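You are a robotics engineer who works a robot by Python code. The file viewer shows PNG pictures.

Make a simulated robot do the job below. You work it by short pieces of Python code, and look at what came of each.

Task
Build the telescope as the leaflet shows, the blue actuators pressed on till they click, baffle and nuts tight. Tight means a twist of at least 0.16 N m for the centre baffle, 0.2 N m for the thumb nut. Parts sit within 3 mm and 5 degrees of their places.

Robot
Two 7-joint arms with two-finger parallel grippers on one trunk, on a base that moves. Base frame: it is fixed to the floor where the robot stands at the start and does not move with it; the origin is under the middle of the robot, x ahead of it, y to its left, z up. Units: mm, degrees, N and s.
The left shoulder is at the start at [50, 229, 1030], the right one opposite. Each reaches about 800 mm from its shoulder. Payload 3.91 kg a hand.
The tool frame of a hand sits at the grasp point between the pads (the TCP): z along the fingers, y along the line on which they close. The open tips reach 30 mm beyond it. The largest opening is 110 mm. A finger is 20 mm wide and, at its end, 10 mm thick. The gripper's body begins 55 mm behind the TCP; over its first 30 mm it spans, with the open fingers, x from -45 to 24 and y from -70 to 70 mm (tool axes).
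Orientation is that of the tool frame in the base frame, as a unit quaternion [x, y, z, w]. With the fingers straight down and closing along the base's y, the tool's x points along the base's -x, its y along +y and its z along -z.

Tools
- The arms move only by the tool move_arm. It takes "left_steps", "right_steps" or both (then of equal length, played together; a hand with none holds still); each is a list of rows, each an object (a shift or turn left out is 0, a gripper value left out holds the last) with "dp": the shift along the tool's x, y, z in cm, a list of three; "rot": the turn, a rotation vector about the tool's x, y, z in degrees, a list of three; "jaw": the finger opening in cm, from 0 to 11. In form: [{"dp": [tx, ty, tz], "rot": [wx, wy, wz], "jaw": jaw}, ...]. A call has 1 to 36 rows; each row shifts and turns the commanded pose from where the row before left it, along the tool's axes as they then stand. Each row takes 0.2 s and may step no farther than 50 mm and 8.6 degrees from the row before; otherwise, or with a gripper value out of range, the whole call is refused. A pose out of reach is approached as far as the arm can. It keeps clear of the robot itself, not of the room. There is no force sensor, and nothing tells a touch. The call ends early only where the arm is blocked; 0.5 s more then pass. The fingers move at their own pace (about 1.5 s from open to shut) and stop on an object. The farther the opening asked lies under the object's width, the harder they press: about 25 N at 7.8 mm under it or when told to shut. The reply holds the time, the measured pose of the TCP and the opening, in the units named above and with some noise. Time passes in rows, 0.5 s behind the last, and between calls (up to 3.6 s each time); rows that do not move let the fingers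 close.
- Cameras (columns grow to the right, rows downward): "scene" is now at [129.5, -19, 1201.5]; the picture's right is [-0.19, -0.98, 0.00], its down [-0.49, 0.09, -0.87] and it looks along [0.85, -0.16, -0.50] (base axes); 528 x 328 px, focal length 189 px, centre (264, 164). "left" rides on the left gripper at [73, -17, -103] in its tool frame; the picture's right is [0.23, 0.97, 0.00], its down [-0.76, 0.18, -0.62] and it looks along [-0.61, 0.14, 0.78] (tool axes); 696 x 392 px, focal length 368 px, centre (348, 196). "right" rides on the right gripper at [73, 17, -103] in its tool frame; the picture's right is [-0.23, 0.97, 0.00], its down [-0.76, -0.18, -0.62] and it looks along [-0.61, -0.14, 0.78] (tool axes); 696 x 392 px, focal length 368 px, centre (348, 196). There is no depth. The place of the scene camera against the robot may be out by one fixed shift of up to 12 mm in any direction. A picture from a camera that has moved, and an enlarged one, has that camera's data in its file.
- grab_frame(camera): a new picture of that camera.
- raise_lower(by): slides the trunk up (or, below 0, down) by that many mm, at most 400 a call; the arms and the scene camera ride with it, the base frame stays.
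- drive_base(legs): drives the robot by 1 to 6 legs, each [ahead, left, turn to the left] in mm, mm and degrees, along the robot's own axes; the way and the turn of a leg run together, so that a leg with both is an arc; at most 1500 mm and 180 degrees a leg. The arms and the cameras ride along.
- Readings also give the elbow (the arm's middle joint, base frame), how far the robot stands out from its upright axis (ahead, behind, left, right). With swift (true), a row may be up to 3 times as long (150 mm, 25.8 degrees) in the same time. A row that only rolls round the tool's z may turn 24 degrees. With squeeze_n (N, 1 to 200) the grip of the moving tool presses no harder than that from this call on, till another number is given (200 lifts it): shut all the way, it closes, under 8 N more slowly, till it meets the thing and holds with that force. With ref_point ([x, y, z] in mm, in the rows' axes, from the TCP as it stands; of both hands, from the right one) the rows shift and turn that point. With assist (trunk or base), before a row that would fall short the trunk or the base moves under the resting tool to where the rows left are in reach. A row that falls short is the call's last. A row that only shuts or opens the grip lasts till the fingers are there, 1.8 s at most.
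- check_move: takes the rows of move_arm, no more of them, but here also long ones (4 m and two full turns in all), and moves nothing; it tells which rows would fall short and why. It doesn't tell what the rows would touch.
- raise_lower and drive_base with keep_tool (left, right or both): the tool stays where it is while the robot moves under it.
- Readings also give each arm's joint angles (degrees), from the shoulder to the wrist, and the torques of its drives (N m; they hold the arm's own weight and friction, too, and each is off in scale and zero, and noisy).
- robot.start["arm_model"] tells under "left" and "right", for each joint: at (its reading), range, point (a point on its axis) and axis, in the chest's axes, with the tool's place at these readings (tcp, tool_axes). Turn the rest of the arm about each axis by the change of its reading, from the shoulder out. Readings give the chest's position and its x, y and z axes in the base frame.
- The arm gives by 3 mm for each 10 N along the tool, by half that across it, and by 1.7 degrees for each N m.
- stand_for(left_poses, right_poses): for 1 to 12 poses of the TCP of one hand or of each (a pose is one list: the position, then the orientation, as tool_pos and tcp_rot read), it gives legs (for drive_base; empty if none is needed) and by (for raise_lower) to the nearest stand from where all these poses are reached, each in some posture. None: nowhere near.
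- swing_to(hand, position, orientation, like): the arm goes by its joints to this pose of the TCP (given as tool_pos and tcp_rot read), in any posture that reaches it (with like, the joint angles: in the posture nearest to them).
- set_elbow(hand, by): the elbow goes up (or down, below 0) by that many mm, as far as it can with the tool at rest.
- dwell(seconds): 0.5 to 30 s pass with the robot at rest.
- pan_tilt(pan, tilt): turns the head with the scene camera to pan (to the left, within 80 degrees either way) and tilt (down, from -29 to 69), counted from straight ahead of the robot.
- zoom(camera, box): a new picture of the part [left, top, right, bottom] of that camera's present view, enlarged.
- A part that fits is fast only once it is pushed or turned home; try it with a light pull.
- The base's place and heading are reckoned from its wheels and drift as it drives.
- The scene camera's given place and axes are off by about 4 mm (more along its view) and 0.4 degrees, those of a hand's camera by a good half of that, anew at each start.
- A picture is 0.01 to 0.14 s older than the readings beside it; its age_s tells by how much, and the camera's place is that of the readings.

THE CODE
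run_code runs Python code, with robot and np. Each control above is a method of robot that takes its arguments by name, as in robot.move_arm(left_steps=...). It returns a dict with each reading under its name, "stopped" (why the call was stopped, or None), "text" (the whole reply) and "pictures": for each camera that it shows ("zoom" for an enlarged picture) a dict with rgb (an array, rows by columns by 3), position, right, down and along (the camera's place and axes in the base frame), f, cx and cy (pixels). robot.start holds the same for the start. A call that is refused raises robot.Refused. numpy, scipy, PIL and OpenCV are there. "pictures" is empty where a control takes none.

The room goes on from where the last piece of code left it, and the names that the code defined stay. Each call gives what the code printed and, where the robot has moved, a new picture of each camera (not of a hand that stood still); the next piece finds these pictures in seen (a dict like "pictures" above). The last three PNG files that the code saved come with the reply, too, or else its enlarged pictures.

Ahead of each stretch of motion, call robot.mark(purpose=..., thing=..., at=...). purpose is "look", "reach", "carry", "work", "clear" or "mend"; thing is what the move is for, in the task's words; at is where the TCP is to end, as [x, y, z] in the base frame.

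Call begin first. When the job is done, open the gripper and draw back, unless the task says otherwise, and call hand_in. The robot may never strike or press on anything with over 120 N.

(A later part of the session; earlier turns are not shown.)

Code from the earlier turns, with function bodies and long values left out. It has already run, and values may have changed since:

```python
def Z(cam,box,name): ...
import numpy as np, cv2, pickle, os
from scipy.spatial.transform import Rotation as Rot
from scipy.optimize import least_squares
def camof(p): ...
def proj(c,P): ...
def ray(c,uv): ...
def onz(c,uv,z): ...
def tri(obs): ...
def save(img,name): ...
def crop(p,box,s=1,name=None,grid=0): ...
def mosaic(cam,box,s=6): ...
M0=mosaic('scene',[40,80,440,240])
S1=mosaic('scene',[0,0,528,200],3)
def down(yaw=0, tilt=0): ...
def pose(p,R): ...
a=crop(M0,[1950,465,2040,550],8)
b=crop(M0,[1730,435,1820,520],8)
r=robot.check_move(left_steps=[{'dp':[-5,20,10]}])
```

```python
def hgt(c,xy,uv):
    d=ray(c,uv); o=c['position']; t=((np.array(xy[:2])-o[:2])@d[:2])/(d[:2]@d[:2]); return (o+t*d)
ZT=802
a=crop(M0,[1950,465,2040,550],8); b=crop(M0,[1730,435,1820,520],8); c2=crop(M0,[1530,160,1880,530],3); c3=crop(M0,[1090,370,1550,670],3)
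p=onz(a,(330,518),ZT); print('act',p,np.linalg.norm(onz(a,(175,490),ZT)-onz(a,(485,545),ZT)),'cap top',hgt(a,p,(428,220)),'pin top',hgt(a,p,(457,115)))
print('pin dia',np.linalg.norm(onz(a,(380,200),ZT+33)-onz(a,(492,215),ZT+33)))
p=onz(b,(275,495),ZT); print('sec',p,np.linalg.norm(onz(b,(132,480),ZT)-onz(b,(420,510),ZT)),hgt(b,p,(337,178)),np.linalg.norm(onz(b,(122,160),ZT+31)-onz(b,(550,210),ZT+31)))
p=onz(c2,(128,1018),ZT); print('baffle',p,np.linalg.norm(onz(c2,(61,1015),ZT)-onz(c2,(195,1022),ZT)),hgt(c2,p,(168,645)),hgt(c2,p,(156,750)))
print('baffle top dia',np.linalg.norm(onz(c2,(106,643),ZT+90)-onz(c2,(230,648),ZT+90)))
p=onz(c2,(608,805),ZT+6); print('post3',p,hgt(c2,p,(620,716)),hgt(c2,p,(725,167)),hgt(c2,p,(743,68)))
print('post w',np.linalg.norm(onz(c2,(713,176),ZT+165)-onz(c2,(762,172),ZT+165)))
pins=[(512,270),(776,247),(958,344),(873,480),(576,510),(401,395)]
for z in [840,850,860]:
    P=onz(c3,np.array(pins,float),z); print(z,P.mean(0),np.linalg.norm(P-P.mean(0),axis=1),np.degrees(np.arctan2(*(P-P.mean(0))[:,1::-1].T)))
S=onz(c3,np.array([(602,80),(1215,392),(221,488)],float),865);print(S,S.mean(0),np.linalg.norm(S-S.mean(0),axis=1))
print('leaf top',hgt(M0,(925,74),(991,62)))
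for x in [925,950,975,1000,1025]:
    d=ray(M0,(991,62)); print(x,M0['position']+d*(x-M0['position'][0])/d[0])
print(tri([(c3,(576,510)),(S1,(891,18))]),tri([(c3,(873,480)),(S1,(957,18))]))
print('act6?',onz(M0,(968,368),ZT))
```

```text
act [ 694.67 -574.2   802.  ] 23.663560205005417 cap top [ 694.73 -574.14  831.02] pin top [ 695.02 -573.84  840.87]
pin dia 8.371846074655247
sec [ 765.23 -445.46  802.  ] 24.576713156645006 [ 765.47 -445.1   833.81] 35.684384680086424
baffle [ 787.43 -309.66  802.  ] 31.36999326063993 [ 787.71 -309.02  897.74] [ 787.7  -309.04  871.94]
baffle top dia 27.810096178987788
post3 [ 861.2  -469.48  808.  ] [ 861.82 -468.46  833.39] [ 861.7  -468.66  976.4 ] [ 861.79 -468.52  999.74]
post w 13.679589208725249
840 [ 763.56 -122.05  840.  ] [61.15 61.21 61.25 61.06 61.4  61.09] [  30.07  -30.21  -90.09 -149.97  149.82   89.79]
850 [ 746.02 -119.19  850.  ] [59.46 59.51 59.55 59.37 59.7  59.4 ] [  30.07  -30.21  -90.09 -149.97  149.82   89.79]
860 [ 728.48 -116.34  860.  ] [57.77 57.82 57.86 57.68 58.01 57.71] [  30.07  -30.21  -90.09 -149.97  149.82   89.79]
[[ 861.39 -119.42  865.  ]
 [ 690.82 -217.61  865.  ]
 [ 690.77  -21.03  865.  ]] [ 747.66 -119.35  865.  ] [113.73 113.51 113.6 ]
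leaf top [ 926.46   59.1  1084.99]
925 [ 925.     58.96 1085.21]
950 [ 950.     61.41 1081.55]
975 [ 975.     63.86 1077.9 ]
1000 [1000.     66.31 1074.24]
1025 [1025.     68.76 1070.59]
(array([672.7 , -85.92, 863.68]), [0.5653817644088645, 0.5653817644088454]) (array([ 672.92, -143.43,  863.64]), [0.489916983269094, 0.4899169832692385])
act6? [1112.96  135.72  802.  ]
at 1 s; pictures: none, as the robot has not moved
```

```python
lib2 = r'''
R0T=Rot.from_euler('x',180,degrees=True)
def ori(psi,tilt=(0,0)):
    # psi: azimuth of tool x (camera side); tilt: world rotvec (deg) about x,y
    return Rot.from_rotvec([tilt[0],tilt[1],0],degrees=True)*Rot.from_euler('z',psi,degrees=True)*R0T
def unori(R):
    z=R.apply([0,0,1]); ax=np.cross([0,0,-1],z); s=np.linalg.norm(ax)
    tv=ax/s*np.degrees(np.arcsin(min(s,1))) if s>1e-9 else np.zeros(3)
    x=(Rot.from_rotvec(-tv,degrees=True)*R).apply([1,0,0])
    return np.degrees(np.arctan2(x[1],x[0])),tv[:2]
ST={}
def upd(r):
    for k,v in r.items():
        if k not in('pictures','text'): ST[k]=v
    return r
def tcp(h): return np.array(ST[h+'_tool_pos'],float),Rot.from_quat(ST[h+'_tcp_rot'])
def wrap(a): return (a+180)%360-180
def state(h):
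    p,R=tcp(h); psi,t=unori(R); return np.r_[p,psi,t]
def show(h):
    s=state(h)
    print(h,'t',ST['t'],'p',s[:3],'psi %.2f'%s[3],'tilt',s[4:],'w',ST[h+'_grip_width'],'q',ST[h+'_joint angles'],'elb',ST[h+'_elbow'],'tq',ST[h+'_joint torques'],'stop',ST.get('stopped'))
def path(s0,wps,v=40,w=8.2,blend=40,acc=14,vend=None):
    # wps: 6-vectors (x,y,z,psi,tx,ty), psi continuous with s0. Returns the states after each row.
    P=[np.array(s0,float)]+[np.r_[np.array(x,float),np.zeros(6-len(x))] for x in wps]
    pts=[P[0]]
    for i in range(1,len(P)-1):
        a,b,c=P[i-1],P[i],P[i+1]
        la=np.linalg.norm((b-a)[:3]);lc=np.linalg.norm((c-b)[:3])
        bl=blend[i-1] if hasattr(blend,'__len__') else blend
        u=b+(a-b)*min(0.5,bl/max(la,1e-6)); x=b+(c-b)*min(0.5,bl/max(lc,1e-6))
        for t in np.linspace(0,1,25): pts.append((1-t)**2*u+2*t*(1-t)*b+t*t*x)
    pts.append(P[-1]); pts=np.array(pts); d=np.diff(pts,axis=0)
    cost=np.maximum(np.linalg.norm(d[:,:3],axis=1)/v,np.linalg.norm(d[:,3:],axis=1)/w)+1e-9
    c=np.r_[0,np.cumsum(cost)]; T=c[-1]; a=min(1,acc/v)
    n=1
    while True:
        k=np.arange(n); prof=np.minimum(1,np.minimum((k+1)*a,(n-k)*a))
        if prof.sum()>=T: break
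        n+=1
    u=np.cumsum(prof)/prof.sum()*T
    return np.stack([np.interp(u,c,pts[:,j]) for j in range(6)],1)
def torows(s0,S,jaw=None,jaw_at=0):
    rows=[];p=np.array(s0[:3]);R=ori(s0[3],s0[4:6])
    for i,s in enumerate(S):
        R2=ori(s[3],s[4:6])
        row={'dp':[float(x) for x in R.inv().apply(s[:3]-p)/10],'rot':[float(x) for x in (R.inv()*R2).as_rotvec(degrees=True)]}
        if jaw is not None and i==min(jaw_at,len(S)-1): row['jaw']=jaw/10
        rows.append(row);p=s[:3];R=R2
    return rows
LOG=[]
def run(h,rows,**kw):
    for i in range(0,len(rows),36):
        r=upd(robot.move_arm(**{h+'_steps':rows[i:i+36]},**kw))
        LOG.append((h,state(h),ST[h+'_joint angles'],ST[h+'_joint torques'],ST[h+'_grip_width']))
        if r['stopped']: print('STOPPED',r['stopped']); break
    extra=[l for l in r['text'].split('\n') if l.split(':')[0] not in ST]
    if extra: print(extra)
    return r
def cur(h,near=None):
    s=state(h)
    if near is not None: s[3]=near+wrap(s[3]-near)
    return s
def go(h,wps,jaw=None,jaw_at=0,check=False,psi0=None,squeeze=None,**kw):
    s0=cur(h,wps[0][3] if psi0 is None else psi0)
    S=path(s0,wps,**kw); rows=torows(s0,S,jaw,jaw_at)
    c=robot.check_move(**{h+'_steps':rows[:36]})['text']
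    if check or 'every row is in reach' not in c:
        print(len(rows),'rows:',c); return None
    r=run(h,rows,**({} if squeeze is None else {'squeeze_n':squeeze})); show(h); return r
def mark(p,t,at): robot.mark(purpose=p,thing=t,at=[float(x) for x in at[:3]])
'''
open('/workdir/lib2.py','w').write(lib2); exec(lib2)
upd(robot.start); show('left'); show('right')
print('left wall',onz(S1,(308,278),0),onz(S1,(110,440),0),onz(S1,(50,490),0))
print('legs',onz(S1,(627,302),0),onz(S1,(1054,303),0),onz(S1,(385,195),772),onz(S1,(1460,197),772))
go('left',[(350,230,1060,-125),(265,490,930,-65)],psi0=-180,check=True,blend=150)
```

```text
left t 0.0 p [ 350.3  -35.1 1140. ] psi 180.00 tilt [-0.11  0.11] w 109.7 q [120.5, 3.6, -70.0, 77.7, -61.9, 115.2, -94.1] elb [309.7, 229.1, 1194.0] tq [12.71, 3.51, 6.03, -2.71, 0.01, 0.01, -0.05] stop None
right t 0.0 p [ 307.9 -368.1 1144.7] psi -179.89 tilt [-0.11 -0.  ] w 110.2 q [-0.7, 121.3, 36.8, 99.9, -49.3, 114.0, -150.3] elb [67.9, -490.0, 1200.3] tq [5.57, 7.96, 4.22, -2.42, -0.08, -0.04, -0.03] stop None
left wall [1226.81 1290.79    0.  ] [ 733.97 1576.43    0.  ] [ 607.23 1647.42    0.  ]
legs [1145.85  431.34    0.  ] [1144.17 -680.07    0.  ] [567.82 385.39 772.  ] [ 566.65 -629.16  772.  ]
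17 rows: every row is in reach
at 1 s; pictures: scene
```

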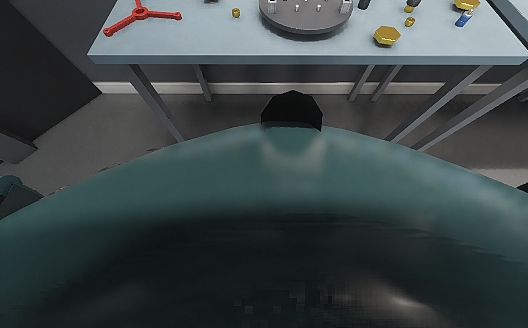

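```python
mark('reach','first actuator',[265,490,1000])
upd(robot.pan_tilt(pan=20,tilt=36))
upd(robot.raise_lower(by=70))
go('left',[(350,230,1130,-125),(265,490,1000,-65)],psi0=-180,blend=150,jaw=60)
print(ST['stands out'],ST['chest position'],ST['robot x, y, heading'])
```

```text
left t 8.1 p [ 262.6  489.4 1000.6] psi -64.84 tilt [-0.16 -0.04] w 59.8 q [109.0, 106.0, -86.6, 118.1, -84.1, 111.4, -51.8] elb [-13.4, 532.3, 1080.0] tq [3.52, -4.54, 6.38, -0.89, -0.05, 0.05, -0.05] stop None
[356.0, 295.0, 586.0, 560.0] [0.8, 1.0, 1100.3] [0.3, -2.8, 0.1]
at 8 s; pictures: scene, right, left
```

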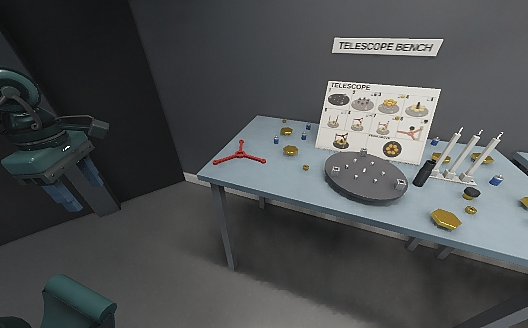

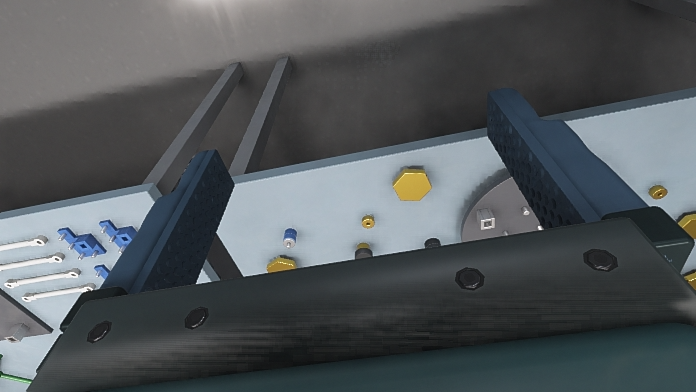

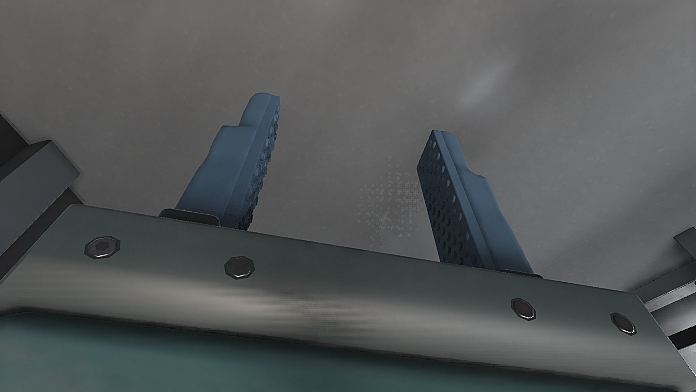

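```python
M1=mosaic('scene',[190,70,528,240]); save(M1['rgb'],'M1')
H1=mosaic('scene',[0,60,130,220],5); save(H1['rgb'],'H1')
Rr1=mosaic('right',[250,130,696,290],4); save(Rr1['rgb'],'R1')
print(camof(M1))
```

```text
{'position': array([ 121.8,   33.5, 1261. ]), 'right': array([ 0.34, -0.94, -0.  ]), 'down': array([-0.55, -0.2 , -0.81]), 'along': array([ 0.76,  0.28, -0.59]), 'f': 1133.4, 'cx': 444.0, 'cy': 564.0}
at 8 s; pictures: H1.png, R1.png
```

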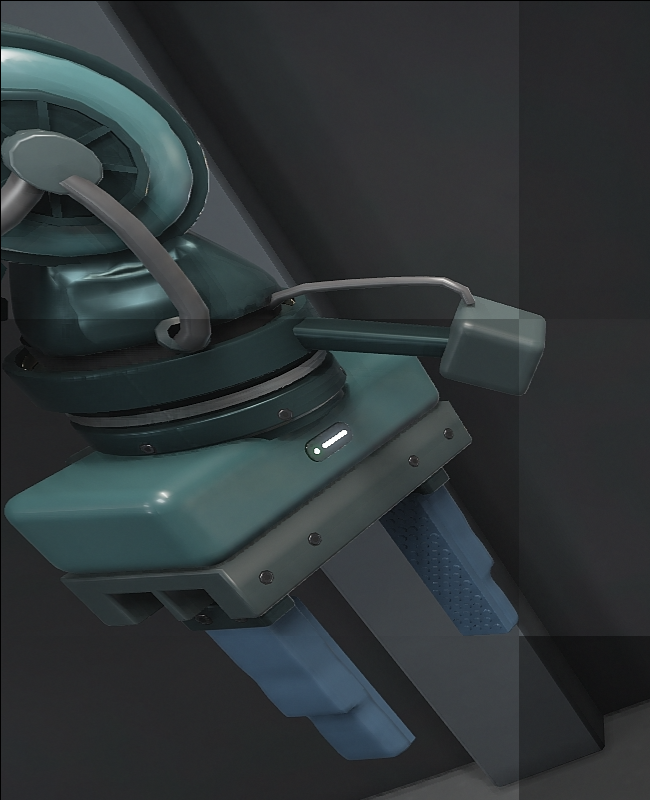

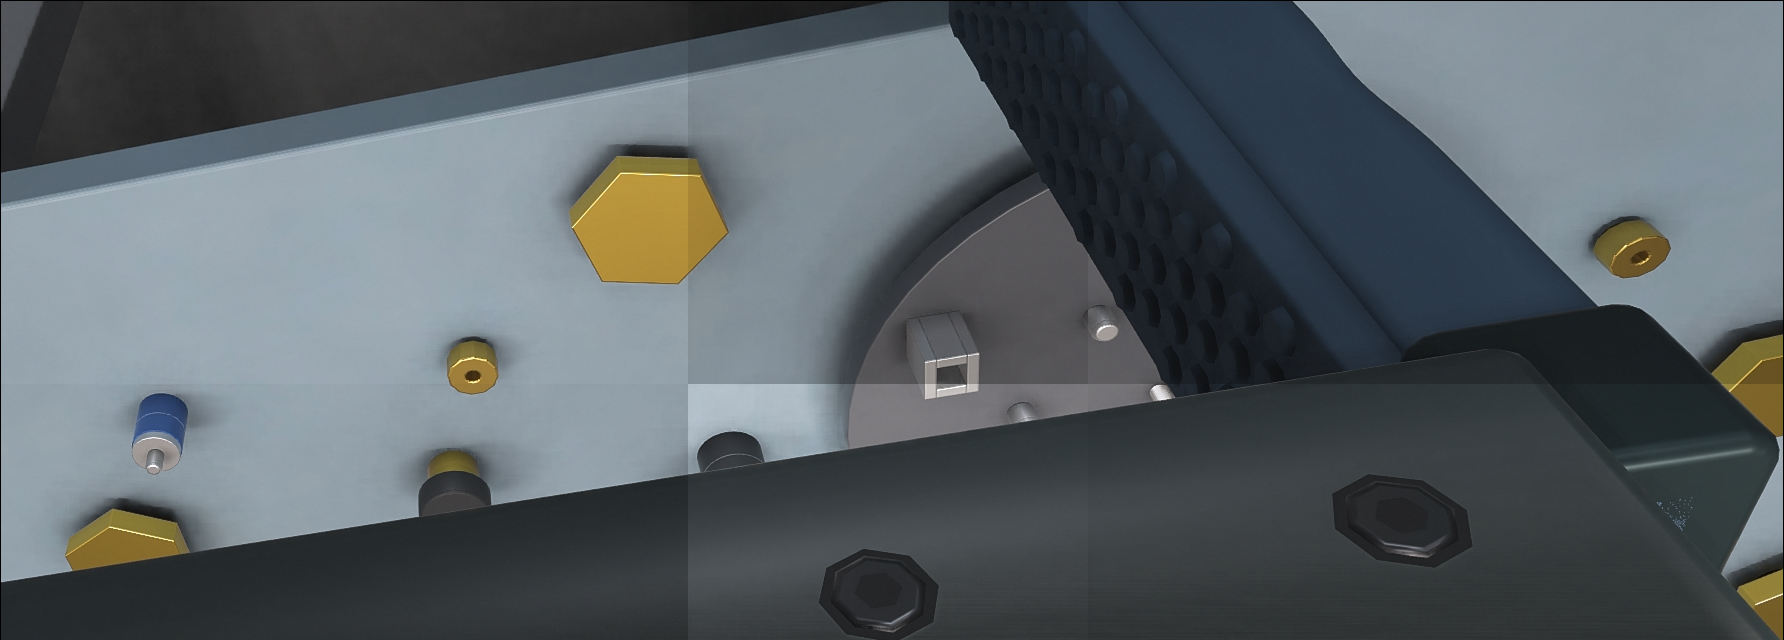

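View /workdir/runs/start0/M1.png

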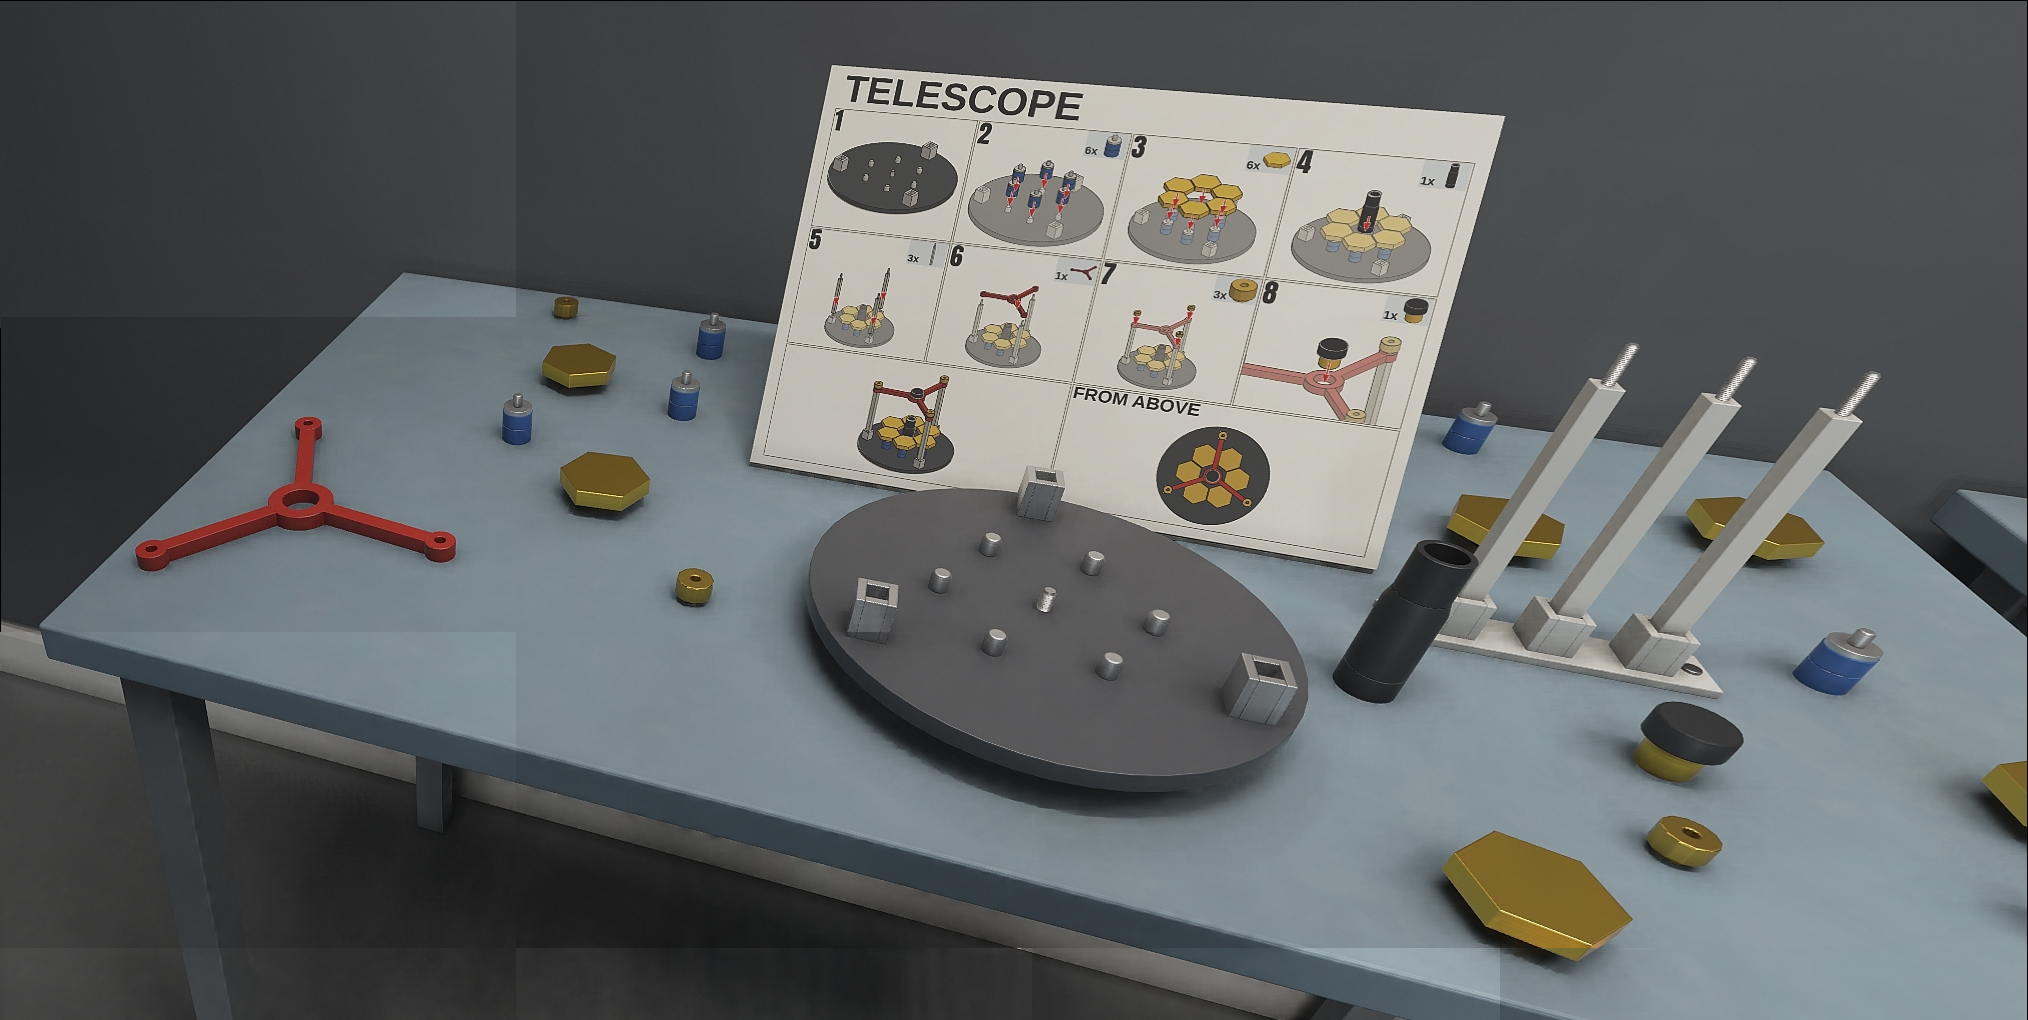

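```python
for k,uv,h in [('act6',(709,352),0),('act2',(682,411),0),('act1',(517,436),0),('nut3',(566,302),12),('act3',(1463,443),0),('leafBL',(750,463),3),('leafBR',(1377,569),3),('nut1',(695,578),12)]:
    print(k,onz(M1,uv,802+h))
for uv,y in [((832,66),74),((1505,116),-347)]:
    d=ray(M1,uv); print(M1['position']+d*(y-M1['position'][1])/d[1])
print(tri([(M0,(991,62)),(M1,(832,66))]))
print('socket',tri([(M1,(1267,671)),(Rr1,(952,376))]),'pin',tri([(M1,(1113,660)),(Rr1,(1107,331))]),'nut2',tri([(M1,(1691,833)),(Rr1,(472,376))]),'nut1',tri([(M1,(695,578)),(Rr1,(1640,257))]))
crop(M1,[1050,270,1450,550],3,'c1')
print(robot.stand_for(left_poses=[pose((1113,136,840),ori(80)),pose((1148,281,835),ori(0)),pose((700,-150,880),ori(-30)),pose((907,260,840),ori(-110))])['text'])
```

```text
act6 [1116.19  132.51  802.  ]
act2 [993.1  135.27 802.  ]
act1 [904.46 254.23 802.  ]
nut3 [1155.77  280.95  814.  ]
act3 [1154.5  -468.28  802.  ]
leafBL [920.68  69.24 805.  ]
leafBR [ 924.12 -351.2   805.  ]
nut1 [742.88  82.65 814.  ]
[1188.91   74.   1040.52]
[1063.87 -347.   1067.14]
(array([1048.06,   69.83, 1068.41]), [1.6625155827169493, 1.6625155827168598])
socket (array([ 695.56, -221.07,  863.9 ]), [0.7838912515260692, 0.7838912515258838]) pin (array([ 700.35, -152.84,  847.59]), [0.786540634256045, 0.786540634255839]) nut2 (array([ 691.31, -422.38,  820.04]), [0.4130645653090976, 0.4130645653089767]) nut1 (array([740.6 ,  82.48, 815.68]), [0.038739494602883916, 0.03873949460311432])
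legs: [[375.0, 150.0, 0.0], [0.0, 0.0, -60.0]]
by: -200.0
at 8 s; pictures: scene, c1.png
```

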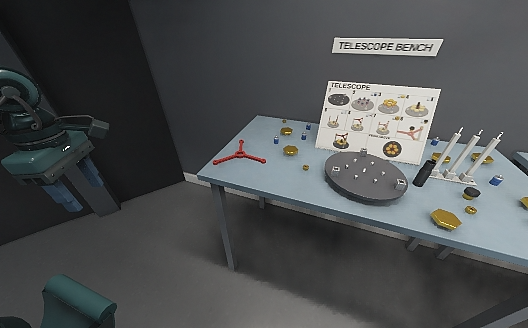

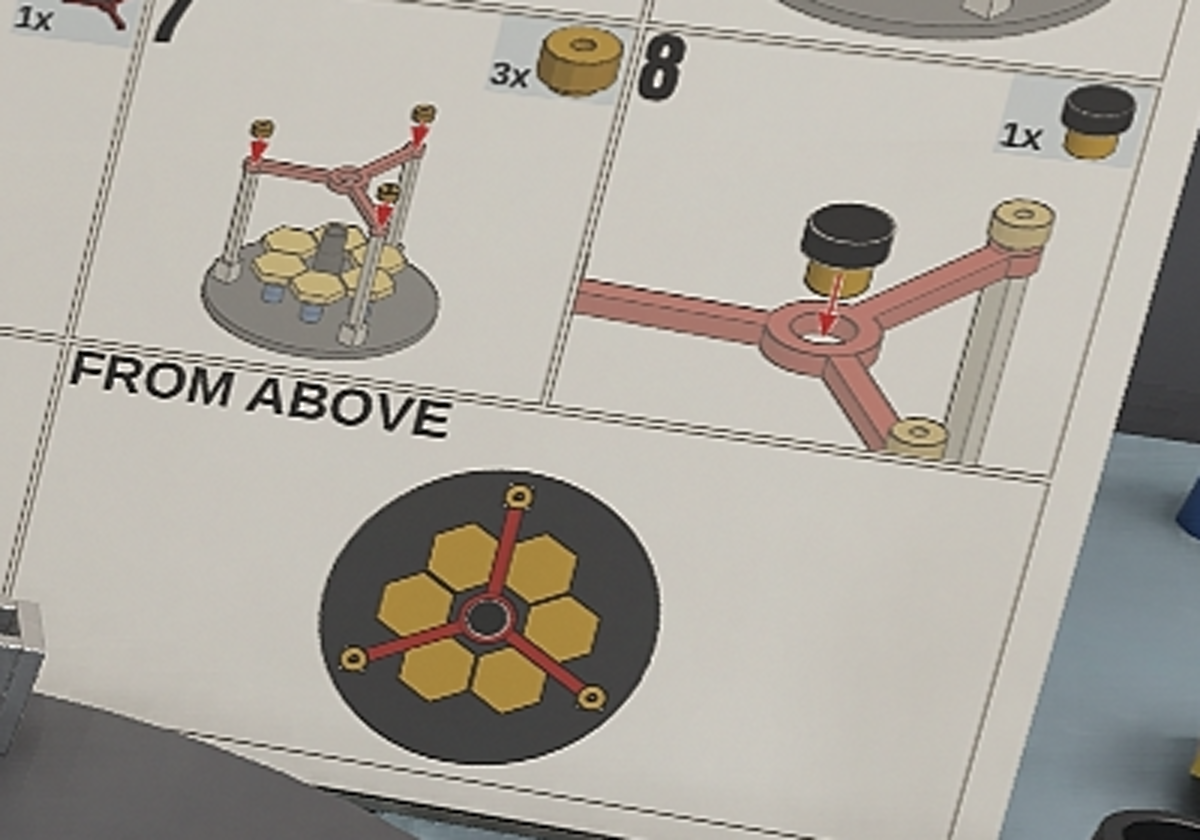

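```python
lib3=r'''
def fk(h,q,full=False):
    m=robot.start['arm_model'][h]; R=Rot.identity(); t=np.zeros(3); pts=[];axs=[]
    for a,p,q0,qi in zip(m['axis'],m['point'],m['at'],q):
        a=np.array(a);p=np.array(p)
        pts.append(R.apply(p)+t); axs.append(R.apply(a))
        Ri=Rot.from_rotvec(a/np.linalg.norm(a)*(qi-q0),degrees=True)
        t=R.apply(p-Ri.apply(p))+t; R=R*Ri
    P=R.apply(m['tcp'])+t; RT=R*Rot.from_matrix(np.array(m['tool_axes']).T)
    return (P,RT,np.array(pts),np.array(axs)) if full else (P,RT)
def ik(h,p,R,q0,base,elb=None):
    # base: x,y,heading,chest z
    Rb=Rot.from_euler('z',base[2],degrees=True); c=np.array([base[0],base[1],base[3]])
    pl=Rb.inv().apply(np.array(p)-c); Rl=Rb.inv()*R
    rg=np.array(robot.start['arm_model'][h]['range']); q0=np.clip(q0,rg[:,0]+.1,rg[:,1]-.1)
    def f(q):
        P,RT,pts,_=fk(h,q,True)
        e=[P-pl,3*(RT.inv()*Rl).as_rotvec(degrees=True),0.003*(q-q0)]
        if elb is not None: e.append([0.02*(pts[3][2]+c[2]-elb)])
        return np.concatenate(e)
    s=least_squares(f,q0,bounds=(rg[:,0],rg[:,1]))
    P,RT,pts,_=fk(h,s.x,True)
    return s.x,np.linalg.norm(s.fun[:6]),Rb.apply(pts[3])+c
'''
open('/workdir/lib3.py','w').write(lib3); exec(lib3)
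q=np.array(ST['left_joint angles']); P,RT,pts,_=fk('left',q,True); print(P+ST['chest position'],unori(RT),pts[3]+ST['chest position'],ST['left_elbow'])
for e in [2,10,20,30,60,144]:
    q2=q.copy();q2[3]=e; pts=fk('left',q2,True)[2]; print(e,np.linalg.norm(pts[5]-pts[1]))
for base in [(375,100,-45,1100),(375,130,-55,1100)]:
  for nm,p,psi in [('act1',(905,257,840),-110),('act2',(993,137,840),80),('act6',(1115,134,840),80),('nut3',(1153,281,835),0),('pin',(700,-150,880),-30),('pin',(802,-90,880),0)]:
    x,e,el=ik('left',p,ori(psi),q,base); print(base,nm,x,round(e,1),el)
```

```text
[ 263.73  489.72 1001.91] (np.float64(-64.87564627484888), array([-0.11, -0.14])) [ -12.25  533.51 1079.79] [-13.4, 532.3, 1080.0]
2 610.6299846523622
10 611.1892517933982
20 607.703198237429
30 599.5934270426258
60 548.3125827035466
144 226.7366155614544
(375, 100, -45, 1100) act1 [  98.91  108.68 -110.6   119.64  -98.57   80.9   -52.85] 0.0 [ 727.97  494.7  1080.35]
(375, 100, -45, 1100) act2 [ 122.15   70.88 -147.    112.75 -111.56   66.19 -172.  ] 84.8 [ 850.17  357.92 1145.24]
(375, 100, -45, 1100) act6 [ 115.18   64.77 -147.     93.03 -117.27   50.98 -172.  ] 117.6 [ 863.23  325.71 1145.17]
(375, 100, -45, 1100) nut3 [ 81.09  69.03 -94.86  39.21 -81.73  79.23  14.53] 0.0 [ 862.25  335.95 1078.22]
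(375, 100, -45, 1100) pin [ 83.82  25.69 -88.44 106.1  -95.65  90.46  95.3 ] 0.0 [ 857.13  106.36 1069.53]
(375, 100, -45, 1100) pin [ 85.15  43.65 -89.49 107.69 -94.2   88.36 109.08] 0.0 [ 881.16  199.91 1080.02]
(375, 130, -55, 1100) act1 [ 103.08  123.36 -111.31  123.63 -101.7    85.46  -52.93] 0.0 [ 726.16  497.04 1057.79]
(375, 130, -55, 1100) act2 [ -37.04  147.    -32.65  116.22  -98.35    0.12 -172.  ] 51.5 [ 832.45  186.03 1292.77]
(375, 130, -55, 1100) act6 [ 119.05   77.1  -147.     94.92 -118.58   60.12 -172.  ] 119.2 [ 881.53  328.51 1124.03]
(375, 130, -55, 1100) nut3 [  85.57   84.68 -103.12   49.9   -78.82   76.41   18.94] 0.0 [ 869.97  357.39 1091.7 ]
(375, 130, -55, 1100) pin [ 84.27  34.66 -88.77 108.93 -95.11  89.61  99.23] 0.0 [ 874.29   94.99 1073.82]
(375, 130, -55, 1100) pin [ 86.08  53.67 -90.8  111.53 -93.62  87.18 112.96] 0.0 [ 900.47  193.66 1086.02]
at 8 s; pictures: none, as the robot has not moved
```

```python
def leg_to(x,y,hd):
    x0,y0,h0=ST['robot x, y, heading']
    d=Rot.from_euler('z',-h0,degrees=True).apply([x-x0,y-y0,0])[:2]; th=np.radians(hd-h0)
    V=np.eye(2) if abs(th)<1e-4 else np.array([[np.sin(th),-(1-np.cos(th))],[1-np.cos(th),np.sin(th)]])/th
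    v=np.linalg.solve(V,d); return [float(v[0]),float(v[1]),float(hd-h0)]
mark('reach','first actuator',[922,219,1000])
lg=leg_to(372,125,-52); print(lg)
r=upd(robot.drive_base(legs=[lg])); print(r['text'])
```

```text
[288.12472333014296, 287.3642271042117, -52.1]
t: 11.5
left_tool_pos: [918.1, 223.9, 1001.2]
left_tcp_rot: [-0.524, 0.852, 0.001, 0.0]
left_grip_width: 59.8
left_joint angles: [109.0, 106.0, -86.7, 118.1, -84.2, 111.4, -51.9]
left_joint torques: [3.46, -3.36, 6.5, -1.18, -0.02, -0.01, -0.07]
left_elbow: [780.4, 467.8, 1080.9]
right_tool_pos: [273.7, -341.5, 1214.5]
right_tcp_rot: [0.438, 0.899, -0.001, -0.001]
right_grip_width: 110.2
right_joint angles: [-0.6, 121.3, 36.6, 99.9, -49.2, 113.9, -150.4]
right_joint torques: [5.5, 8.06, 4.3, -2.37, -0.1, 0.01, -0.03]
right_elbow: [30.1, -225.0, 1271.8]
trunk travel left (down, up): [-320.0, 183.0]
robot x, y, heading: [372.0, 126.3, -52.0]
stands out: [356.0, 295.0, 586.0, 560.0]
chest position: [370.6, 127.8, 1100.5]
chest axes: [[0.6178, -0.7863, -0.0002], [0.7863, 0.6178, -0.0001], [0.0002, -0.0001, 1.0]]
head pan, tilt: [20.0, 36.0]
at 11 s; pictures: scene, right, left
```

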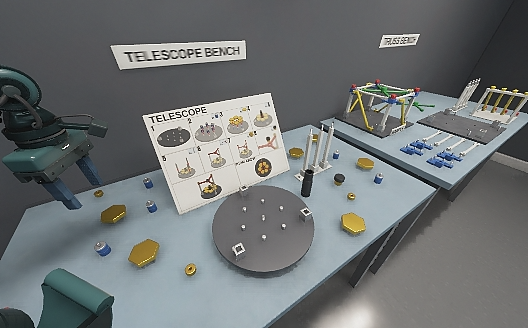

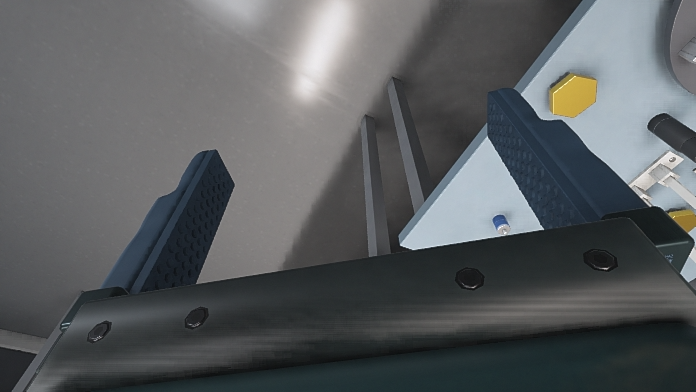

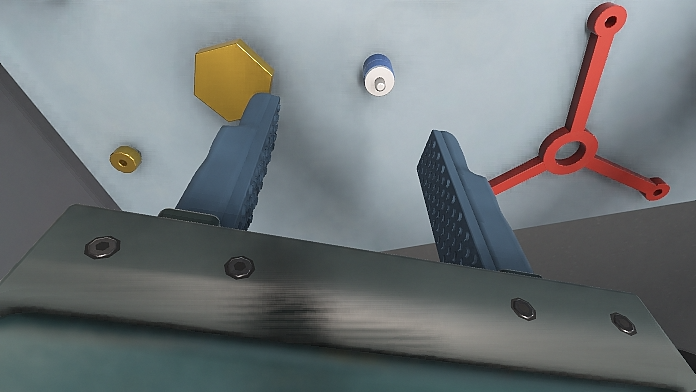

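```python
def snap(cam,box,s=6):
    p=mosaic(cam,box,s); p['cam']=cam; p['st']={k:(list(v) if isinstance(v,list) else v) for k,v in ST.items() if k!='arm_model'}; return p
M2=snap('scene',[80,120,400,290]); save(M2['rgb'],'M2')
L2=snap('left',[80,0,696,230],4); save(L2['rgb'],'L2')
crop(L2,[1080,170,1320,420],4,'c1')
```

```text
at 11 s; pictures: M2.png, c1.png
```

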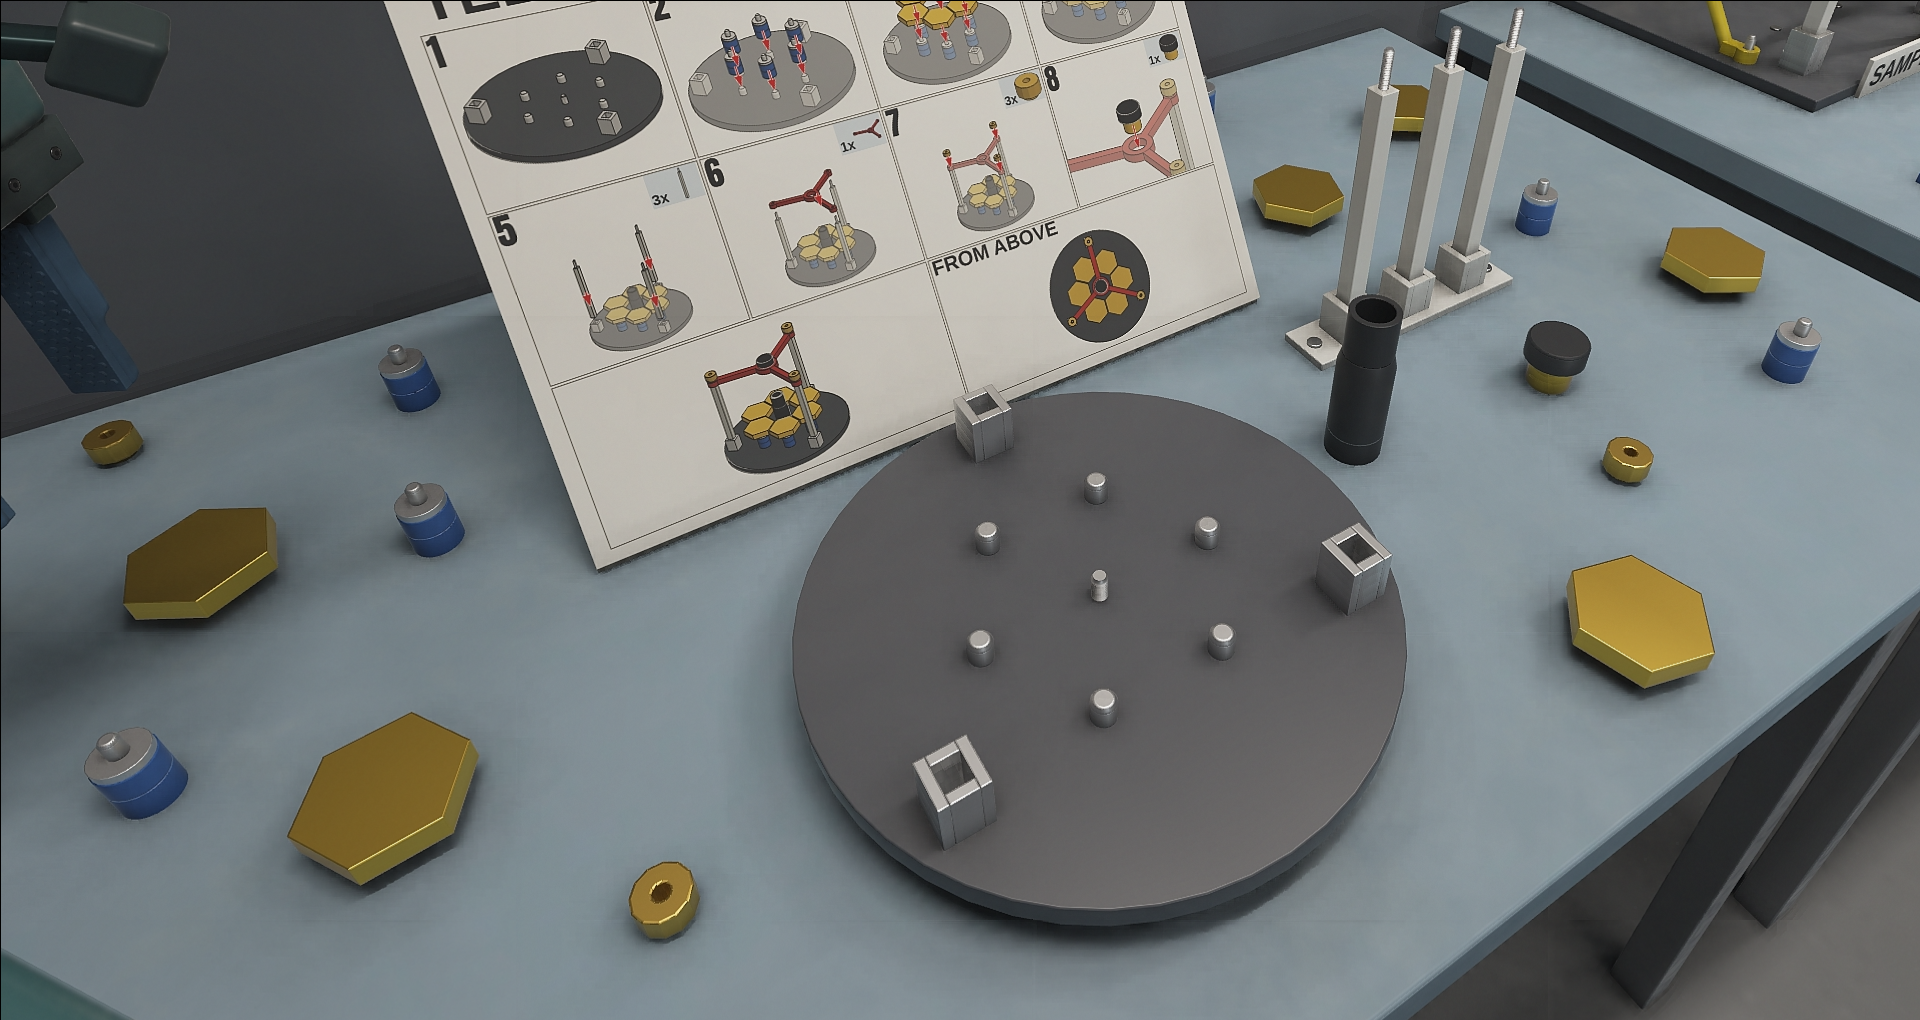

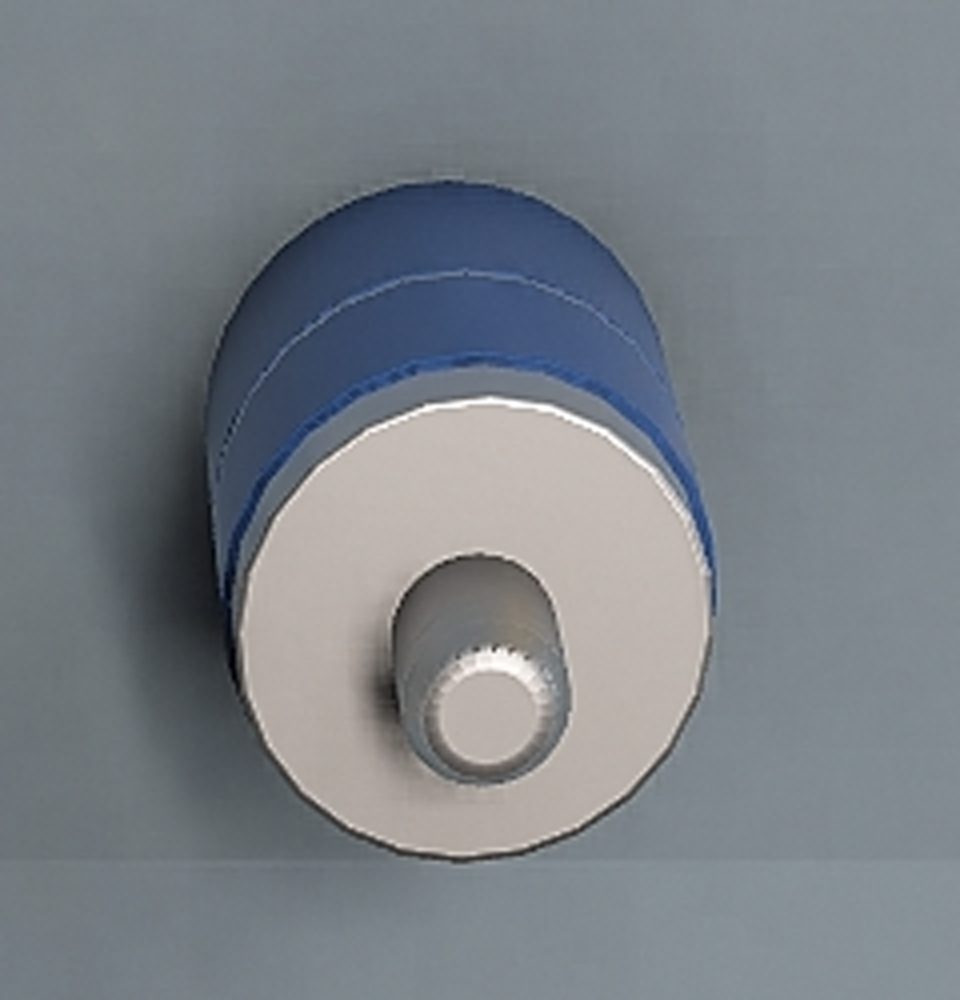

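```python
lib4=r'''
from scipy.ndimage import map_coordinates, gaussian_filter
def sm(p,sig=0.8):
    k='_sm%g'%sig
    if k not in p: p[k]=cv2.GaussianBlur(p['rgb'].astype(np.float32),(0,0),sig)
    return p[k]
def samp(im,uv):
    sh=uv.shape[:-1]; u=(uv.reshape(-1,2)-0.5).astype(np.float32)
    return np.stack([map_coordinates(im[...,c],[u[:,1],u[:,0]],order=1,mode='nearest') for c in range(3)],-1).reshape(*sh,3)
def efit(p,model,x0,Rs=(6,3,2),sig=0.8,minG=2.0,mask=None,prior=None,cam=None,pol=0):
    # model(x)-> (P, T) 3D points and tangents
    c=cam or p; x=np.array(x0,float); im=sm(p,sig); H,W=im.shape[:2]
    for R in Rs:
        P,T=model(x); uv=proj(c,P); t=proj(c,P+0.05*T)-uv; t/=np.linalg.norm(t,axis=1,keepdims=True)+1e-12; n=np.stack([t[:,1],-t[:,0]],1)
        s=np.arange(-R-1,R+1.01,0.25); prof=samp(im,uv[:,None]+s[None,:,None]*n[:,None])
        dd=prof[:,4:]-prof[:,:-4]; g=np.linalg.norm(dd,axis=2); sc=s[2:-2]
        if pol: g=np.where(np.sign(dd.sum(2))==pol,g,0)
        j=np.argmax(g*np.exp(-0.5*(sc/(R*1.2))**2),1); ar=np.arange(len(j))
        for _ in range(6):
            jl=np.clip(j-1,0,len(sc)-1); jr=np.clip(j+1,0,len(sc)-1)
            j=np.where(g[ar,jl]>g[ar,j],jl,np.where(g[ar,jr]>g[ar,j],jr,j))
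        off=np.array([ (lambda w,ss:(w*ss).sum()/(w.sum()+1e-9))(np.clip(g[i,max(0,j[i]-5):j[i]+6]-0.6*g[i,j[i]],0,None),sc[max(0,j[i]-5):j[i]+6]) for i in ar])
        ok=(g[ar,j]>minG)&(j>0)&(j<len(sc)-1)&(uv[:,0]>R)&(uv[:,0]<W-R)&(uv[:,1]>R)&(uv[:,1]<H-R)
        if mask is not None: ok&=mask(uv)
        e=uv+off[:,None]*n
        if ok.sum()<6: return dict(x=x,rms=99,n=0,e=e[ok],uv=uv,frac=0)
        def f(x):
            r=((proj(c,model(x)[0])-e)*n).sum(1)[ok]
            return r if prior is None else np.r_[r,prior(x)]
        so=least_squares(f,x,loss='cauchy',f_scale=max(0.4,R/5)); x=so.x
    r=f(x)[:ok.sum()]; inl=np.abs(r)<1.0
    return dict(x=x,rms=float(np.sqrt(np.mean(r[inl]**2))) if inl.any() else 9,n=int(inl.sum()),frac=inl.sum()/len(uv),e=e[ok],uv=proj(c,model(x)[0]))
def circ(c,r,a0=0,a1=360,n=60):
    a=np.radians(np.linspace(a0,a1,n,endpoint=False)); u=np.stack([np.cos(a),np.sin(a),0*a],1)
    return np.array(c)+r*u,np.stack([-u[:,1],u[:,0],0*a],1)
def seg(a,b,n=12,m=0.1):
    a=np.array(a,float);b=np.array(b,float);t=np.linspace(m,1-m,n)[:,None]
    return a+t*(b-a),np.repeat(((b-a)/np.linalg.norm(b-a))[None],n,0)
def cat(*L): return np.vstack([l[0] for l in L]),np.vstack([l[1] for l in L])
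def ngon(c,af,th,k):
    a=np.radians(th+180/k+np.arange(k)*360/k); R=af/2/np.cos(np.pi/k)
    return np.array(c)+R*np.stack([np.cos(a),np.sin(a),0*a],1)
def poly(V,n=12,m=0.1): return cat(*[seg(V[i],V[(i+1)%len(V)],n,m) for i in range(len(V))])
def fcirc(p,P0,r,Rs=(5,3,2),cam=None,**kw):
    z=P0[2]; o=efit(p,lambda x:circ((x[0],x[1],z),x[2]),[P0[0],P0[1],r],Rs,cam=cam,**kw)
    o['P']=np.r_[o['x'][:2],z]; o['c']=proj(cam or p,o['P']); return o
def fgon(p,P0,af,th,k,Rs=(6,3,2),cam=None,**kw):
    z=P0[2]; o=efit(p,lambda x:poly(ngon((x[0],x[1],z),x[2],x[3],k)),[P0[0],P0[1],af,th],Rs,cam=cam,**kw)
    o['P']=np.r_[o['x'][:2],z]; o['c']=proj(cam or p,o['P']); return o
def tile(p,o,size=240,pad=1.35,label=''):
    uv=o['uv']; c=(uv.min(0)+uv.max(0))/2; h=max((uv.max(0)-uv.min(0)).max()/2*pad,8); k=size/(2*h)
    M=np.array([[k,0,size/2-k*c[0]+0.5*k-0.5],[0,k,size/2-k*c[1]+0.5*k-0.5]])
    im=cv2.warpAffine(p['rgb'],M,(size,size),flags=cv2.INTER_CUBIC if k>1 else cv2.INTER_AREA)
    for q in uv: cv2.circle(im,tuple(int(round(v)) for v in ((q-c)*k+size/2-0.5)*16),12,(255,0,0),-1,cv2.LINE_AA,4)
    cv2.putText(im,label,(3,14),cv2.FONT_HERSHEY_SIMPLEX,0.45,(0,255,0),1,cv2.LINE_AA)
    return im
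def sheet(T,name,cols=8):
    cols=min(cols,len(T)); T=T+[np.zeros_like(T[0])]*((-len(T))%cols)
    save(np.vstack([np.hstack(T[i:i+cols]) for i in range(0,len(T),cols)]),name)
'''
open('/workdir/lib4.py','w').write(lib4); exec(lib4)
# kinds: (type,size,z)
KIND={}
for i in range(6): KIND['P%d'%i]=('c',3.7,848)
KIND['C']=('c',2.4,850)
for i in range(3): KIND['S%d'%i]=('g',25,865,4)
for i in range(1,7): KIND['A%d'%i]=('c',2.5,841); KIND['M%d'%i]=('g',57,825,6)
for i in range(1,4): KIND['N%d'%i]=('c',3.3,816)
KIND['B']=('c',10.5,897); KIND['D']=('c',17.5,833)
# P0: +30 deg, P1: 90, P2:150, P3:210, P4:270, P5:330 ; S0: 0 deg, S1:120, S2:240
picks={'M2':{'P0':(987,531),'P1':(979,639),'P2':(1103,699),'P3':(1223,634),'P4':(1208,525),'P5':(1096,480),'C':(1099,576),
 'S0':(984,401),'S1':(953,770),'S2':(1357,547),'A1':(108,739),'A2':(414,487),'A6':(395,349),'A4':(1543,182),'A5':(1805,322),
 'M1':(380,788),'M2':(199,556),'M3':(1641,613),'M4':(1714,252),'M6':(1298,187),'N1':(661,892),'N2':(1630,452),'N3':(109,435),'B':(1375,312),'D':(1558,339)}}
def measure(p,pk,size=160):
    T=[];res={}
    for k,uv in pk.items():
        kd=KIND[k]; P0=onz(p,uv,kd[2])
        if kd[0]=='c': o=fcirc(p,P0,kd[1],Rs=(3,2,2))
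        else:
            os_=[fgon(p,P0,kd[1],th,kd[3],Rs=(6,4,2)) for th in (np.arange(0,60,10) if kd[3]==6 else [0])]
            o=max(os_,key=lambda o:o['n'])
        res[k]=o; T.append(tile(p,o,size,label=k)); print(k,o['x'],'%.2f %.2f'%(o['rms'],o['frac']))
    return res,T
resM2,T=measure(M2,picks['M2']); sheet(T,'c1',9)
```

```text
P0 [805.18 -88.39   4.48] 0.23 1.00
P1 [753.11 -58.26   4.36] 0.20 1.00
P2 [701.07 -88.16   4.28] 0.22 1.00
P3 [ 701.03 -148.12    4.28] 0.17 1.00
P4 [ 753.02 -178.29    4.4 ] 0.16 1.00
P5 [ 805.08 -148.39    4.49] 0.17 1.00
C [ 753.59 -118.43    2.94] 0.10 1.00
S0 [ 866.29 -118.19   22.3    -0.2 ] 0.25 0.96
S1 [695.63 -19.15  21.74   0.09] 0.13 1.00
S2 [ 695.46 -216.17   21.8     0.01] 0.22 1.00
A1 [899.84 257.34   2.79] 0.30 0.95
A2 [986.83 139.04   2.82] 0.31 0.78
A6 [1106.75  135.55    1.61] 0.35 0.85
A4 [ 886.55 -564.22    1.79] 0.47 0.70
A5 [ 696.26 -572.05    2.2 ] 0.37 0.77
M1 [833.55 170.13  57.66   5.64] 0.24 1.00
M2 [1012.56  235.22   57.52   29.96] 0.26 0.90
M3 [ 621.66 -330.41   57.74  -15.2 ] 0.31 0.86
M4 [ 780.34 -615.83   58.22   28.3 ] 0.24 0.83
M6 [ 989.21 -432.77   56.76    7.64] 0.33 0.92
N1 [737.95  86.27   3.77] 0.30 0.97
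N2 [ 694.39 -421.47    3.49] 0.15 1.00
N3 [1148.72  283.07    3.36] 0.33 1.00
B [ 789.7  -309.05   10.43] 0.16 1.00
D [ 768.   -446.01   17.33] 0.26 0.80
at 11 s; pictures: c1.png
```

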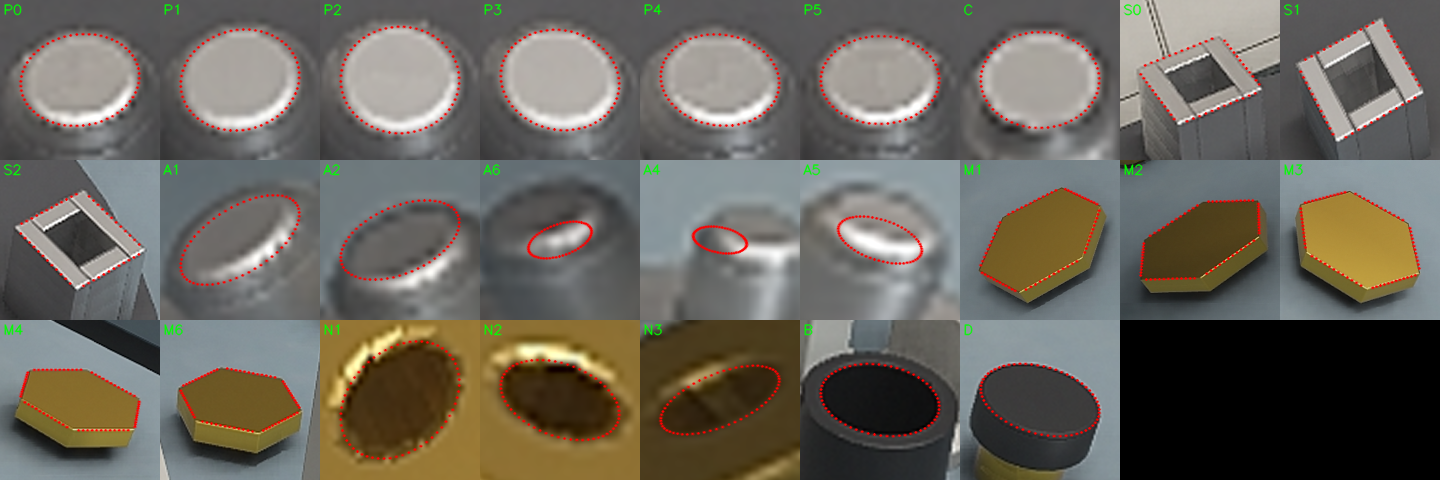

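```python
lib5=r'''
def rev(c,P,feats,Rm=None):
    # body of revolution at P (axis z, or Rm's z), seen from camera c
    P=np.array(P,float); v=c['position']-P
    if Rm is not None: v=Rm.inv().apply(v)
    az=np.degrees(np.arctan2(v[1],v[0])); D=np.hypot(v[0],v[1]); L=[]
    for f in feats:
        r=f[1]; ha=np.degrees(np.arccos(min(r/D,1)))
        if f[0]=='full': L.append(circ((0,0,f[2]),r,az,az+360,48))
        elif f[0]=='near': m=f[3] if len(f)>3 else 1; L.append(circ((0,0,f[2]),r,az-ha*m,az+ha*m,24))
        elif f[0]=='far': m=f[3] if len(f)>3 else 1; L.append(circ((0,0,f[2]),r,az+180-(180-ha)*m,az+180+(180-ha)*m,24))
        elif f[0]=='sil':
            for s in(-1,1):
                a=np.radians(az+s*ha); u=r*np.array([np.cos(a),np.sin(a),0])
                L.append(seg(u+[0,0,f[2]],u+[0,0,f[3]],10))
    A,T=cat(*L)
    if Rm is not None: A=Rm.apply(A);T=Rm.apply(T)
    return A+P,T
ACT=dict(r=12,rc=11.3,hb=26,hc=29,rp=4,hp=39)
def actf(a=ACT): return [('near',a['r'],0),('sil',a['r'],0,a['hb']),('far',a['rc'],a['hc'],0.9),('near',a['rp'],a['hc']),('sil',a['rp'],a['hc'],a['hp']-2)]
def fact(p,P0,Rs=(6,3,2),cam=None,freez=True,**kw):
    c=cam or p
    if freez: o=efit(p,lambda x:rev(c,x,actf()),P0,Rs,cam=cam,**kw); o['P']=o['x']
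    else: o=efit(p,lambda x:rev(c,np.r_[x,P0[2]],actf()),P0[:2],Rs,cam=cam,**kw); o['P']=np.r_[o['x'],P0[2]]
    o['c']=proj(c,o['P']+[0,0,15]); return o
'''
open('/workdir/lib5.py','w').write(lib5); exec(lib5)
T=[]
for p,P0 in [(L2,onz(L2,(1080+490/4,170+717/4),841)-[0,0,39]),(M2,np.array([900,257.3,802]))]:
    def mdl(x): return rev(p,(x[0],x[1],802),actf(dict(r=x[2],rc=x[3],hb=26,hc=x[4],rp=x[5],hp=39)))
    o=efit(p,mdl,[P0[0],P0[1],12,11.3,29,4],Rs=(6,4,2,2)); print(o['x'],o['rms'],o['frac']); T.append(tile(p,o,600))
    for nm,r_,h_ in [('top',2.5,39)]:
        q=fcirc(p,np.r_[o['x'][:2],841],2.5,Rs=(3,2)); print(q['x'],hgt(p,o['x'],q['c']))
sheet(T,'c1')
save(L2['rgb'],'L2')
```

```text
[901.43 260.01  11.87  11.    29.41   3.95] 0.20451994485885172 0.9642857142857143
[901.22 259.8    2.62] [901.21 260.01 840.55]
[900.26 257.5   11.77  11.58  29.41   3.88] 0.2639766100151833 0.8660714285714286
[900.61 257.68   2.27] [900.25 257.52 841.34]
at 11 s; pictures: c1.png
```

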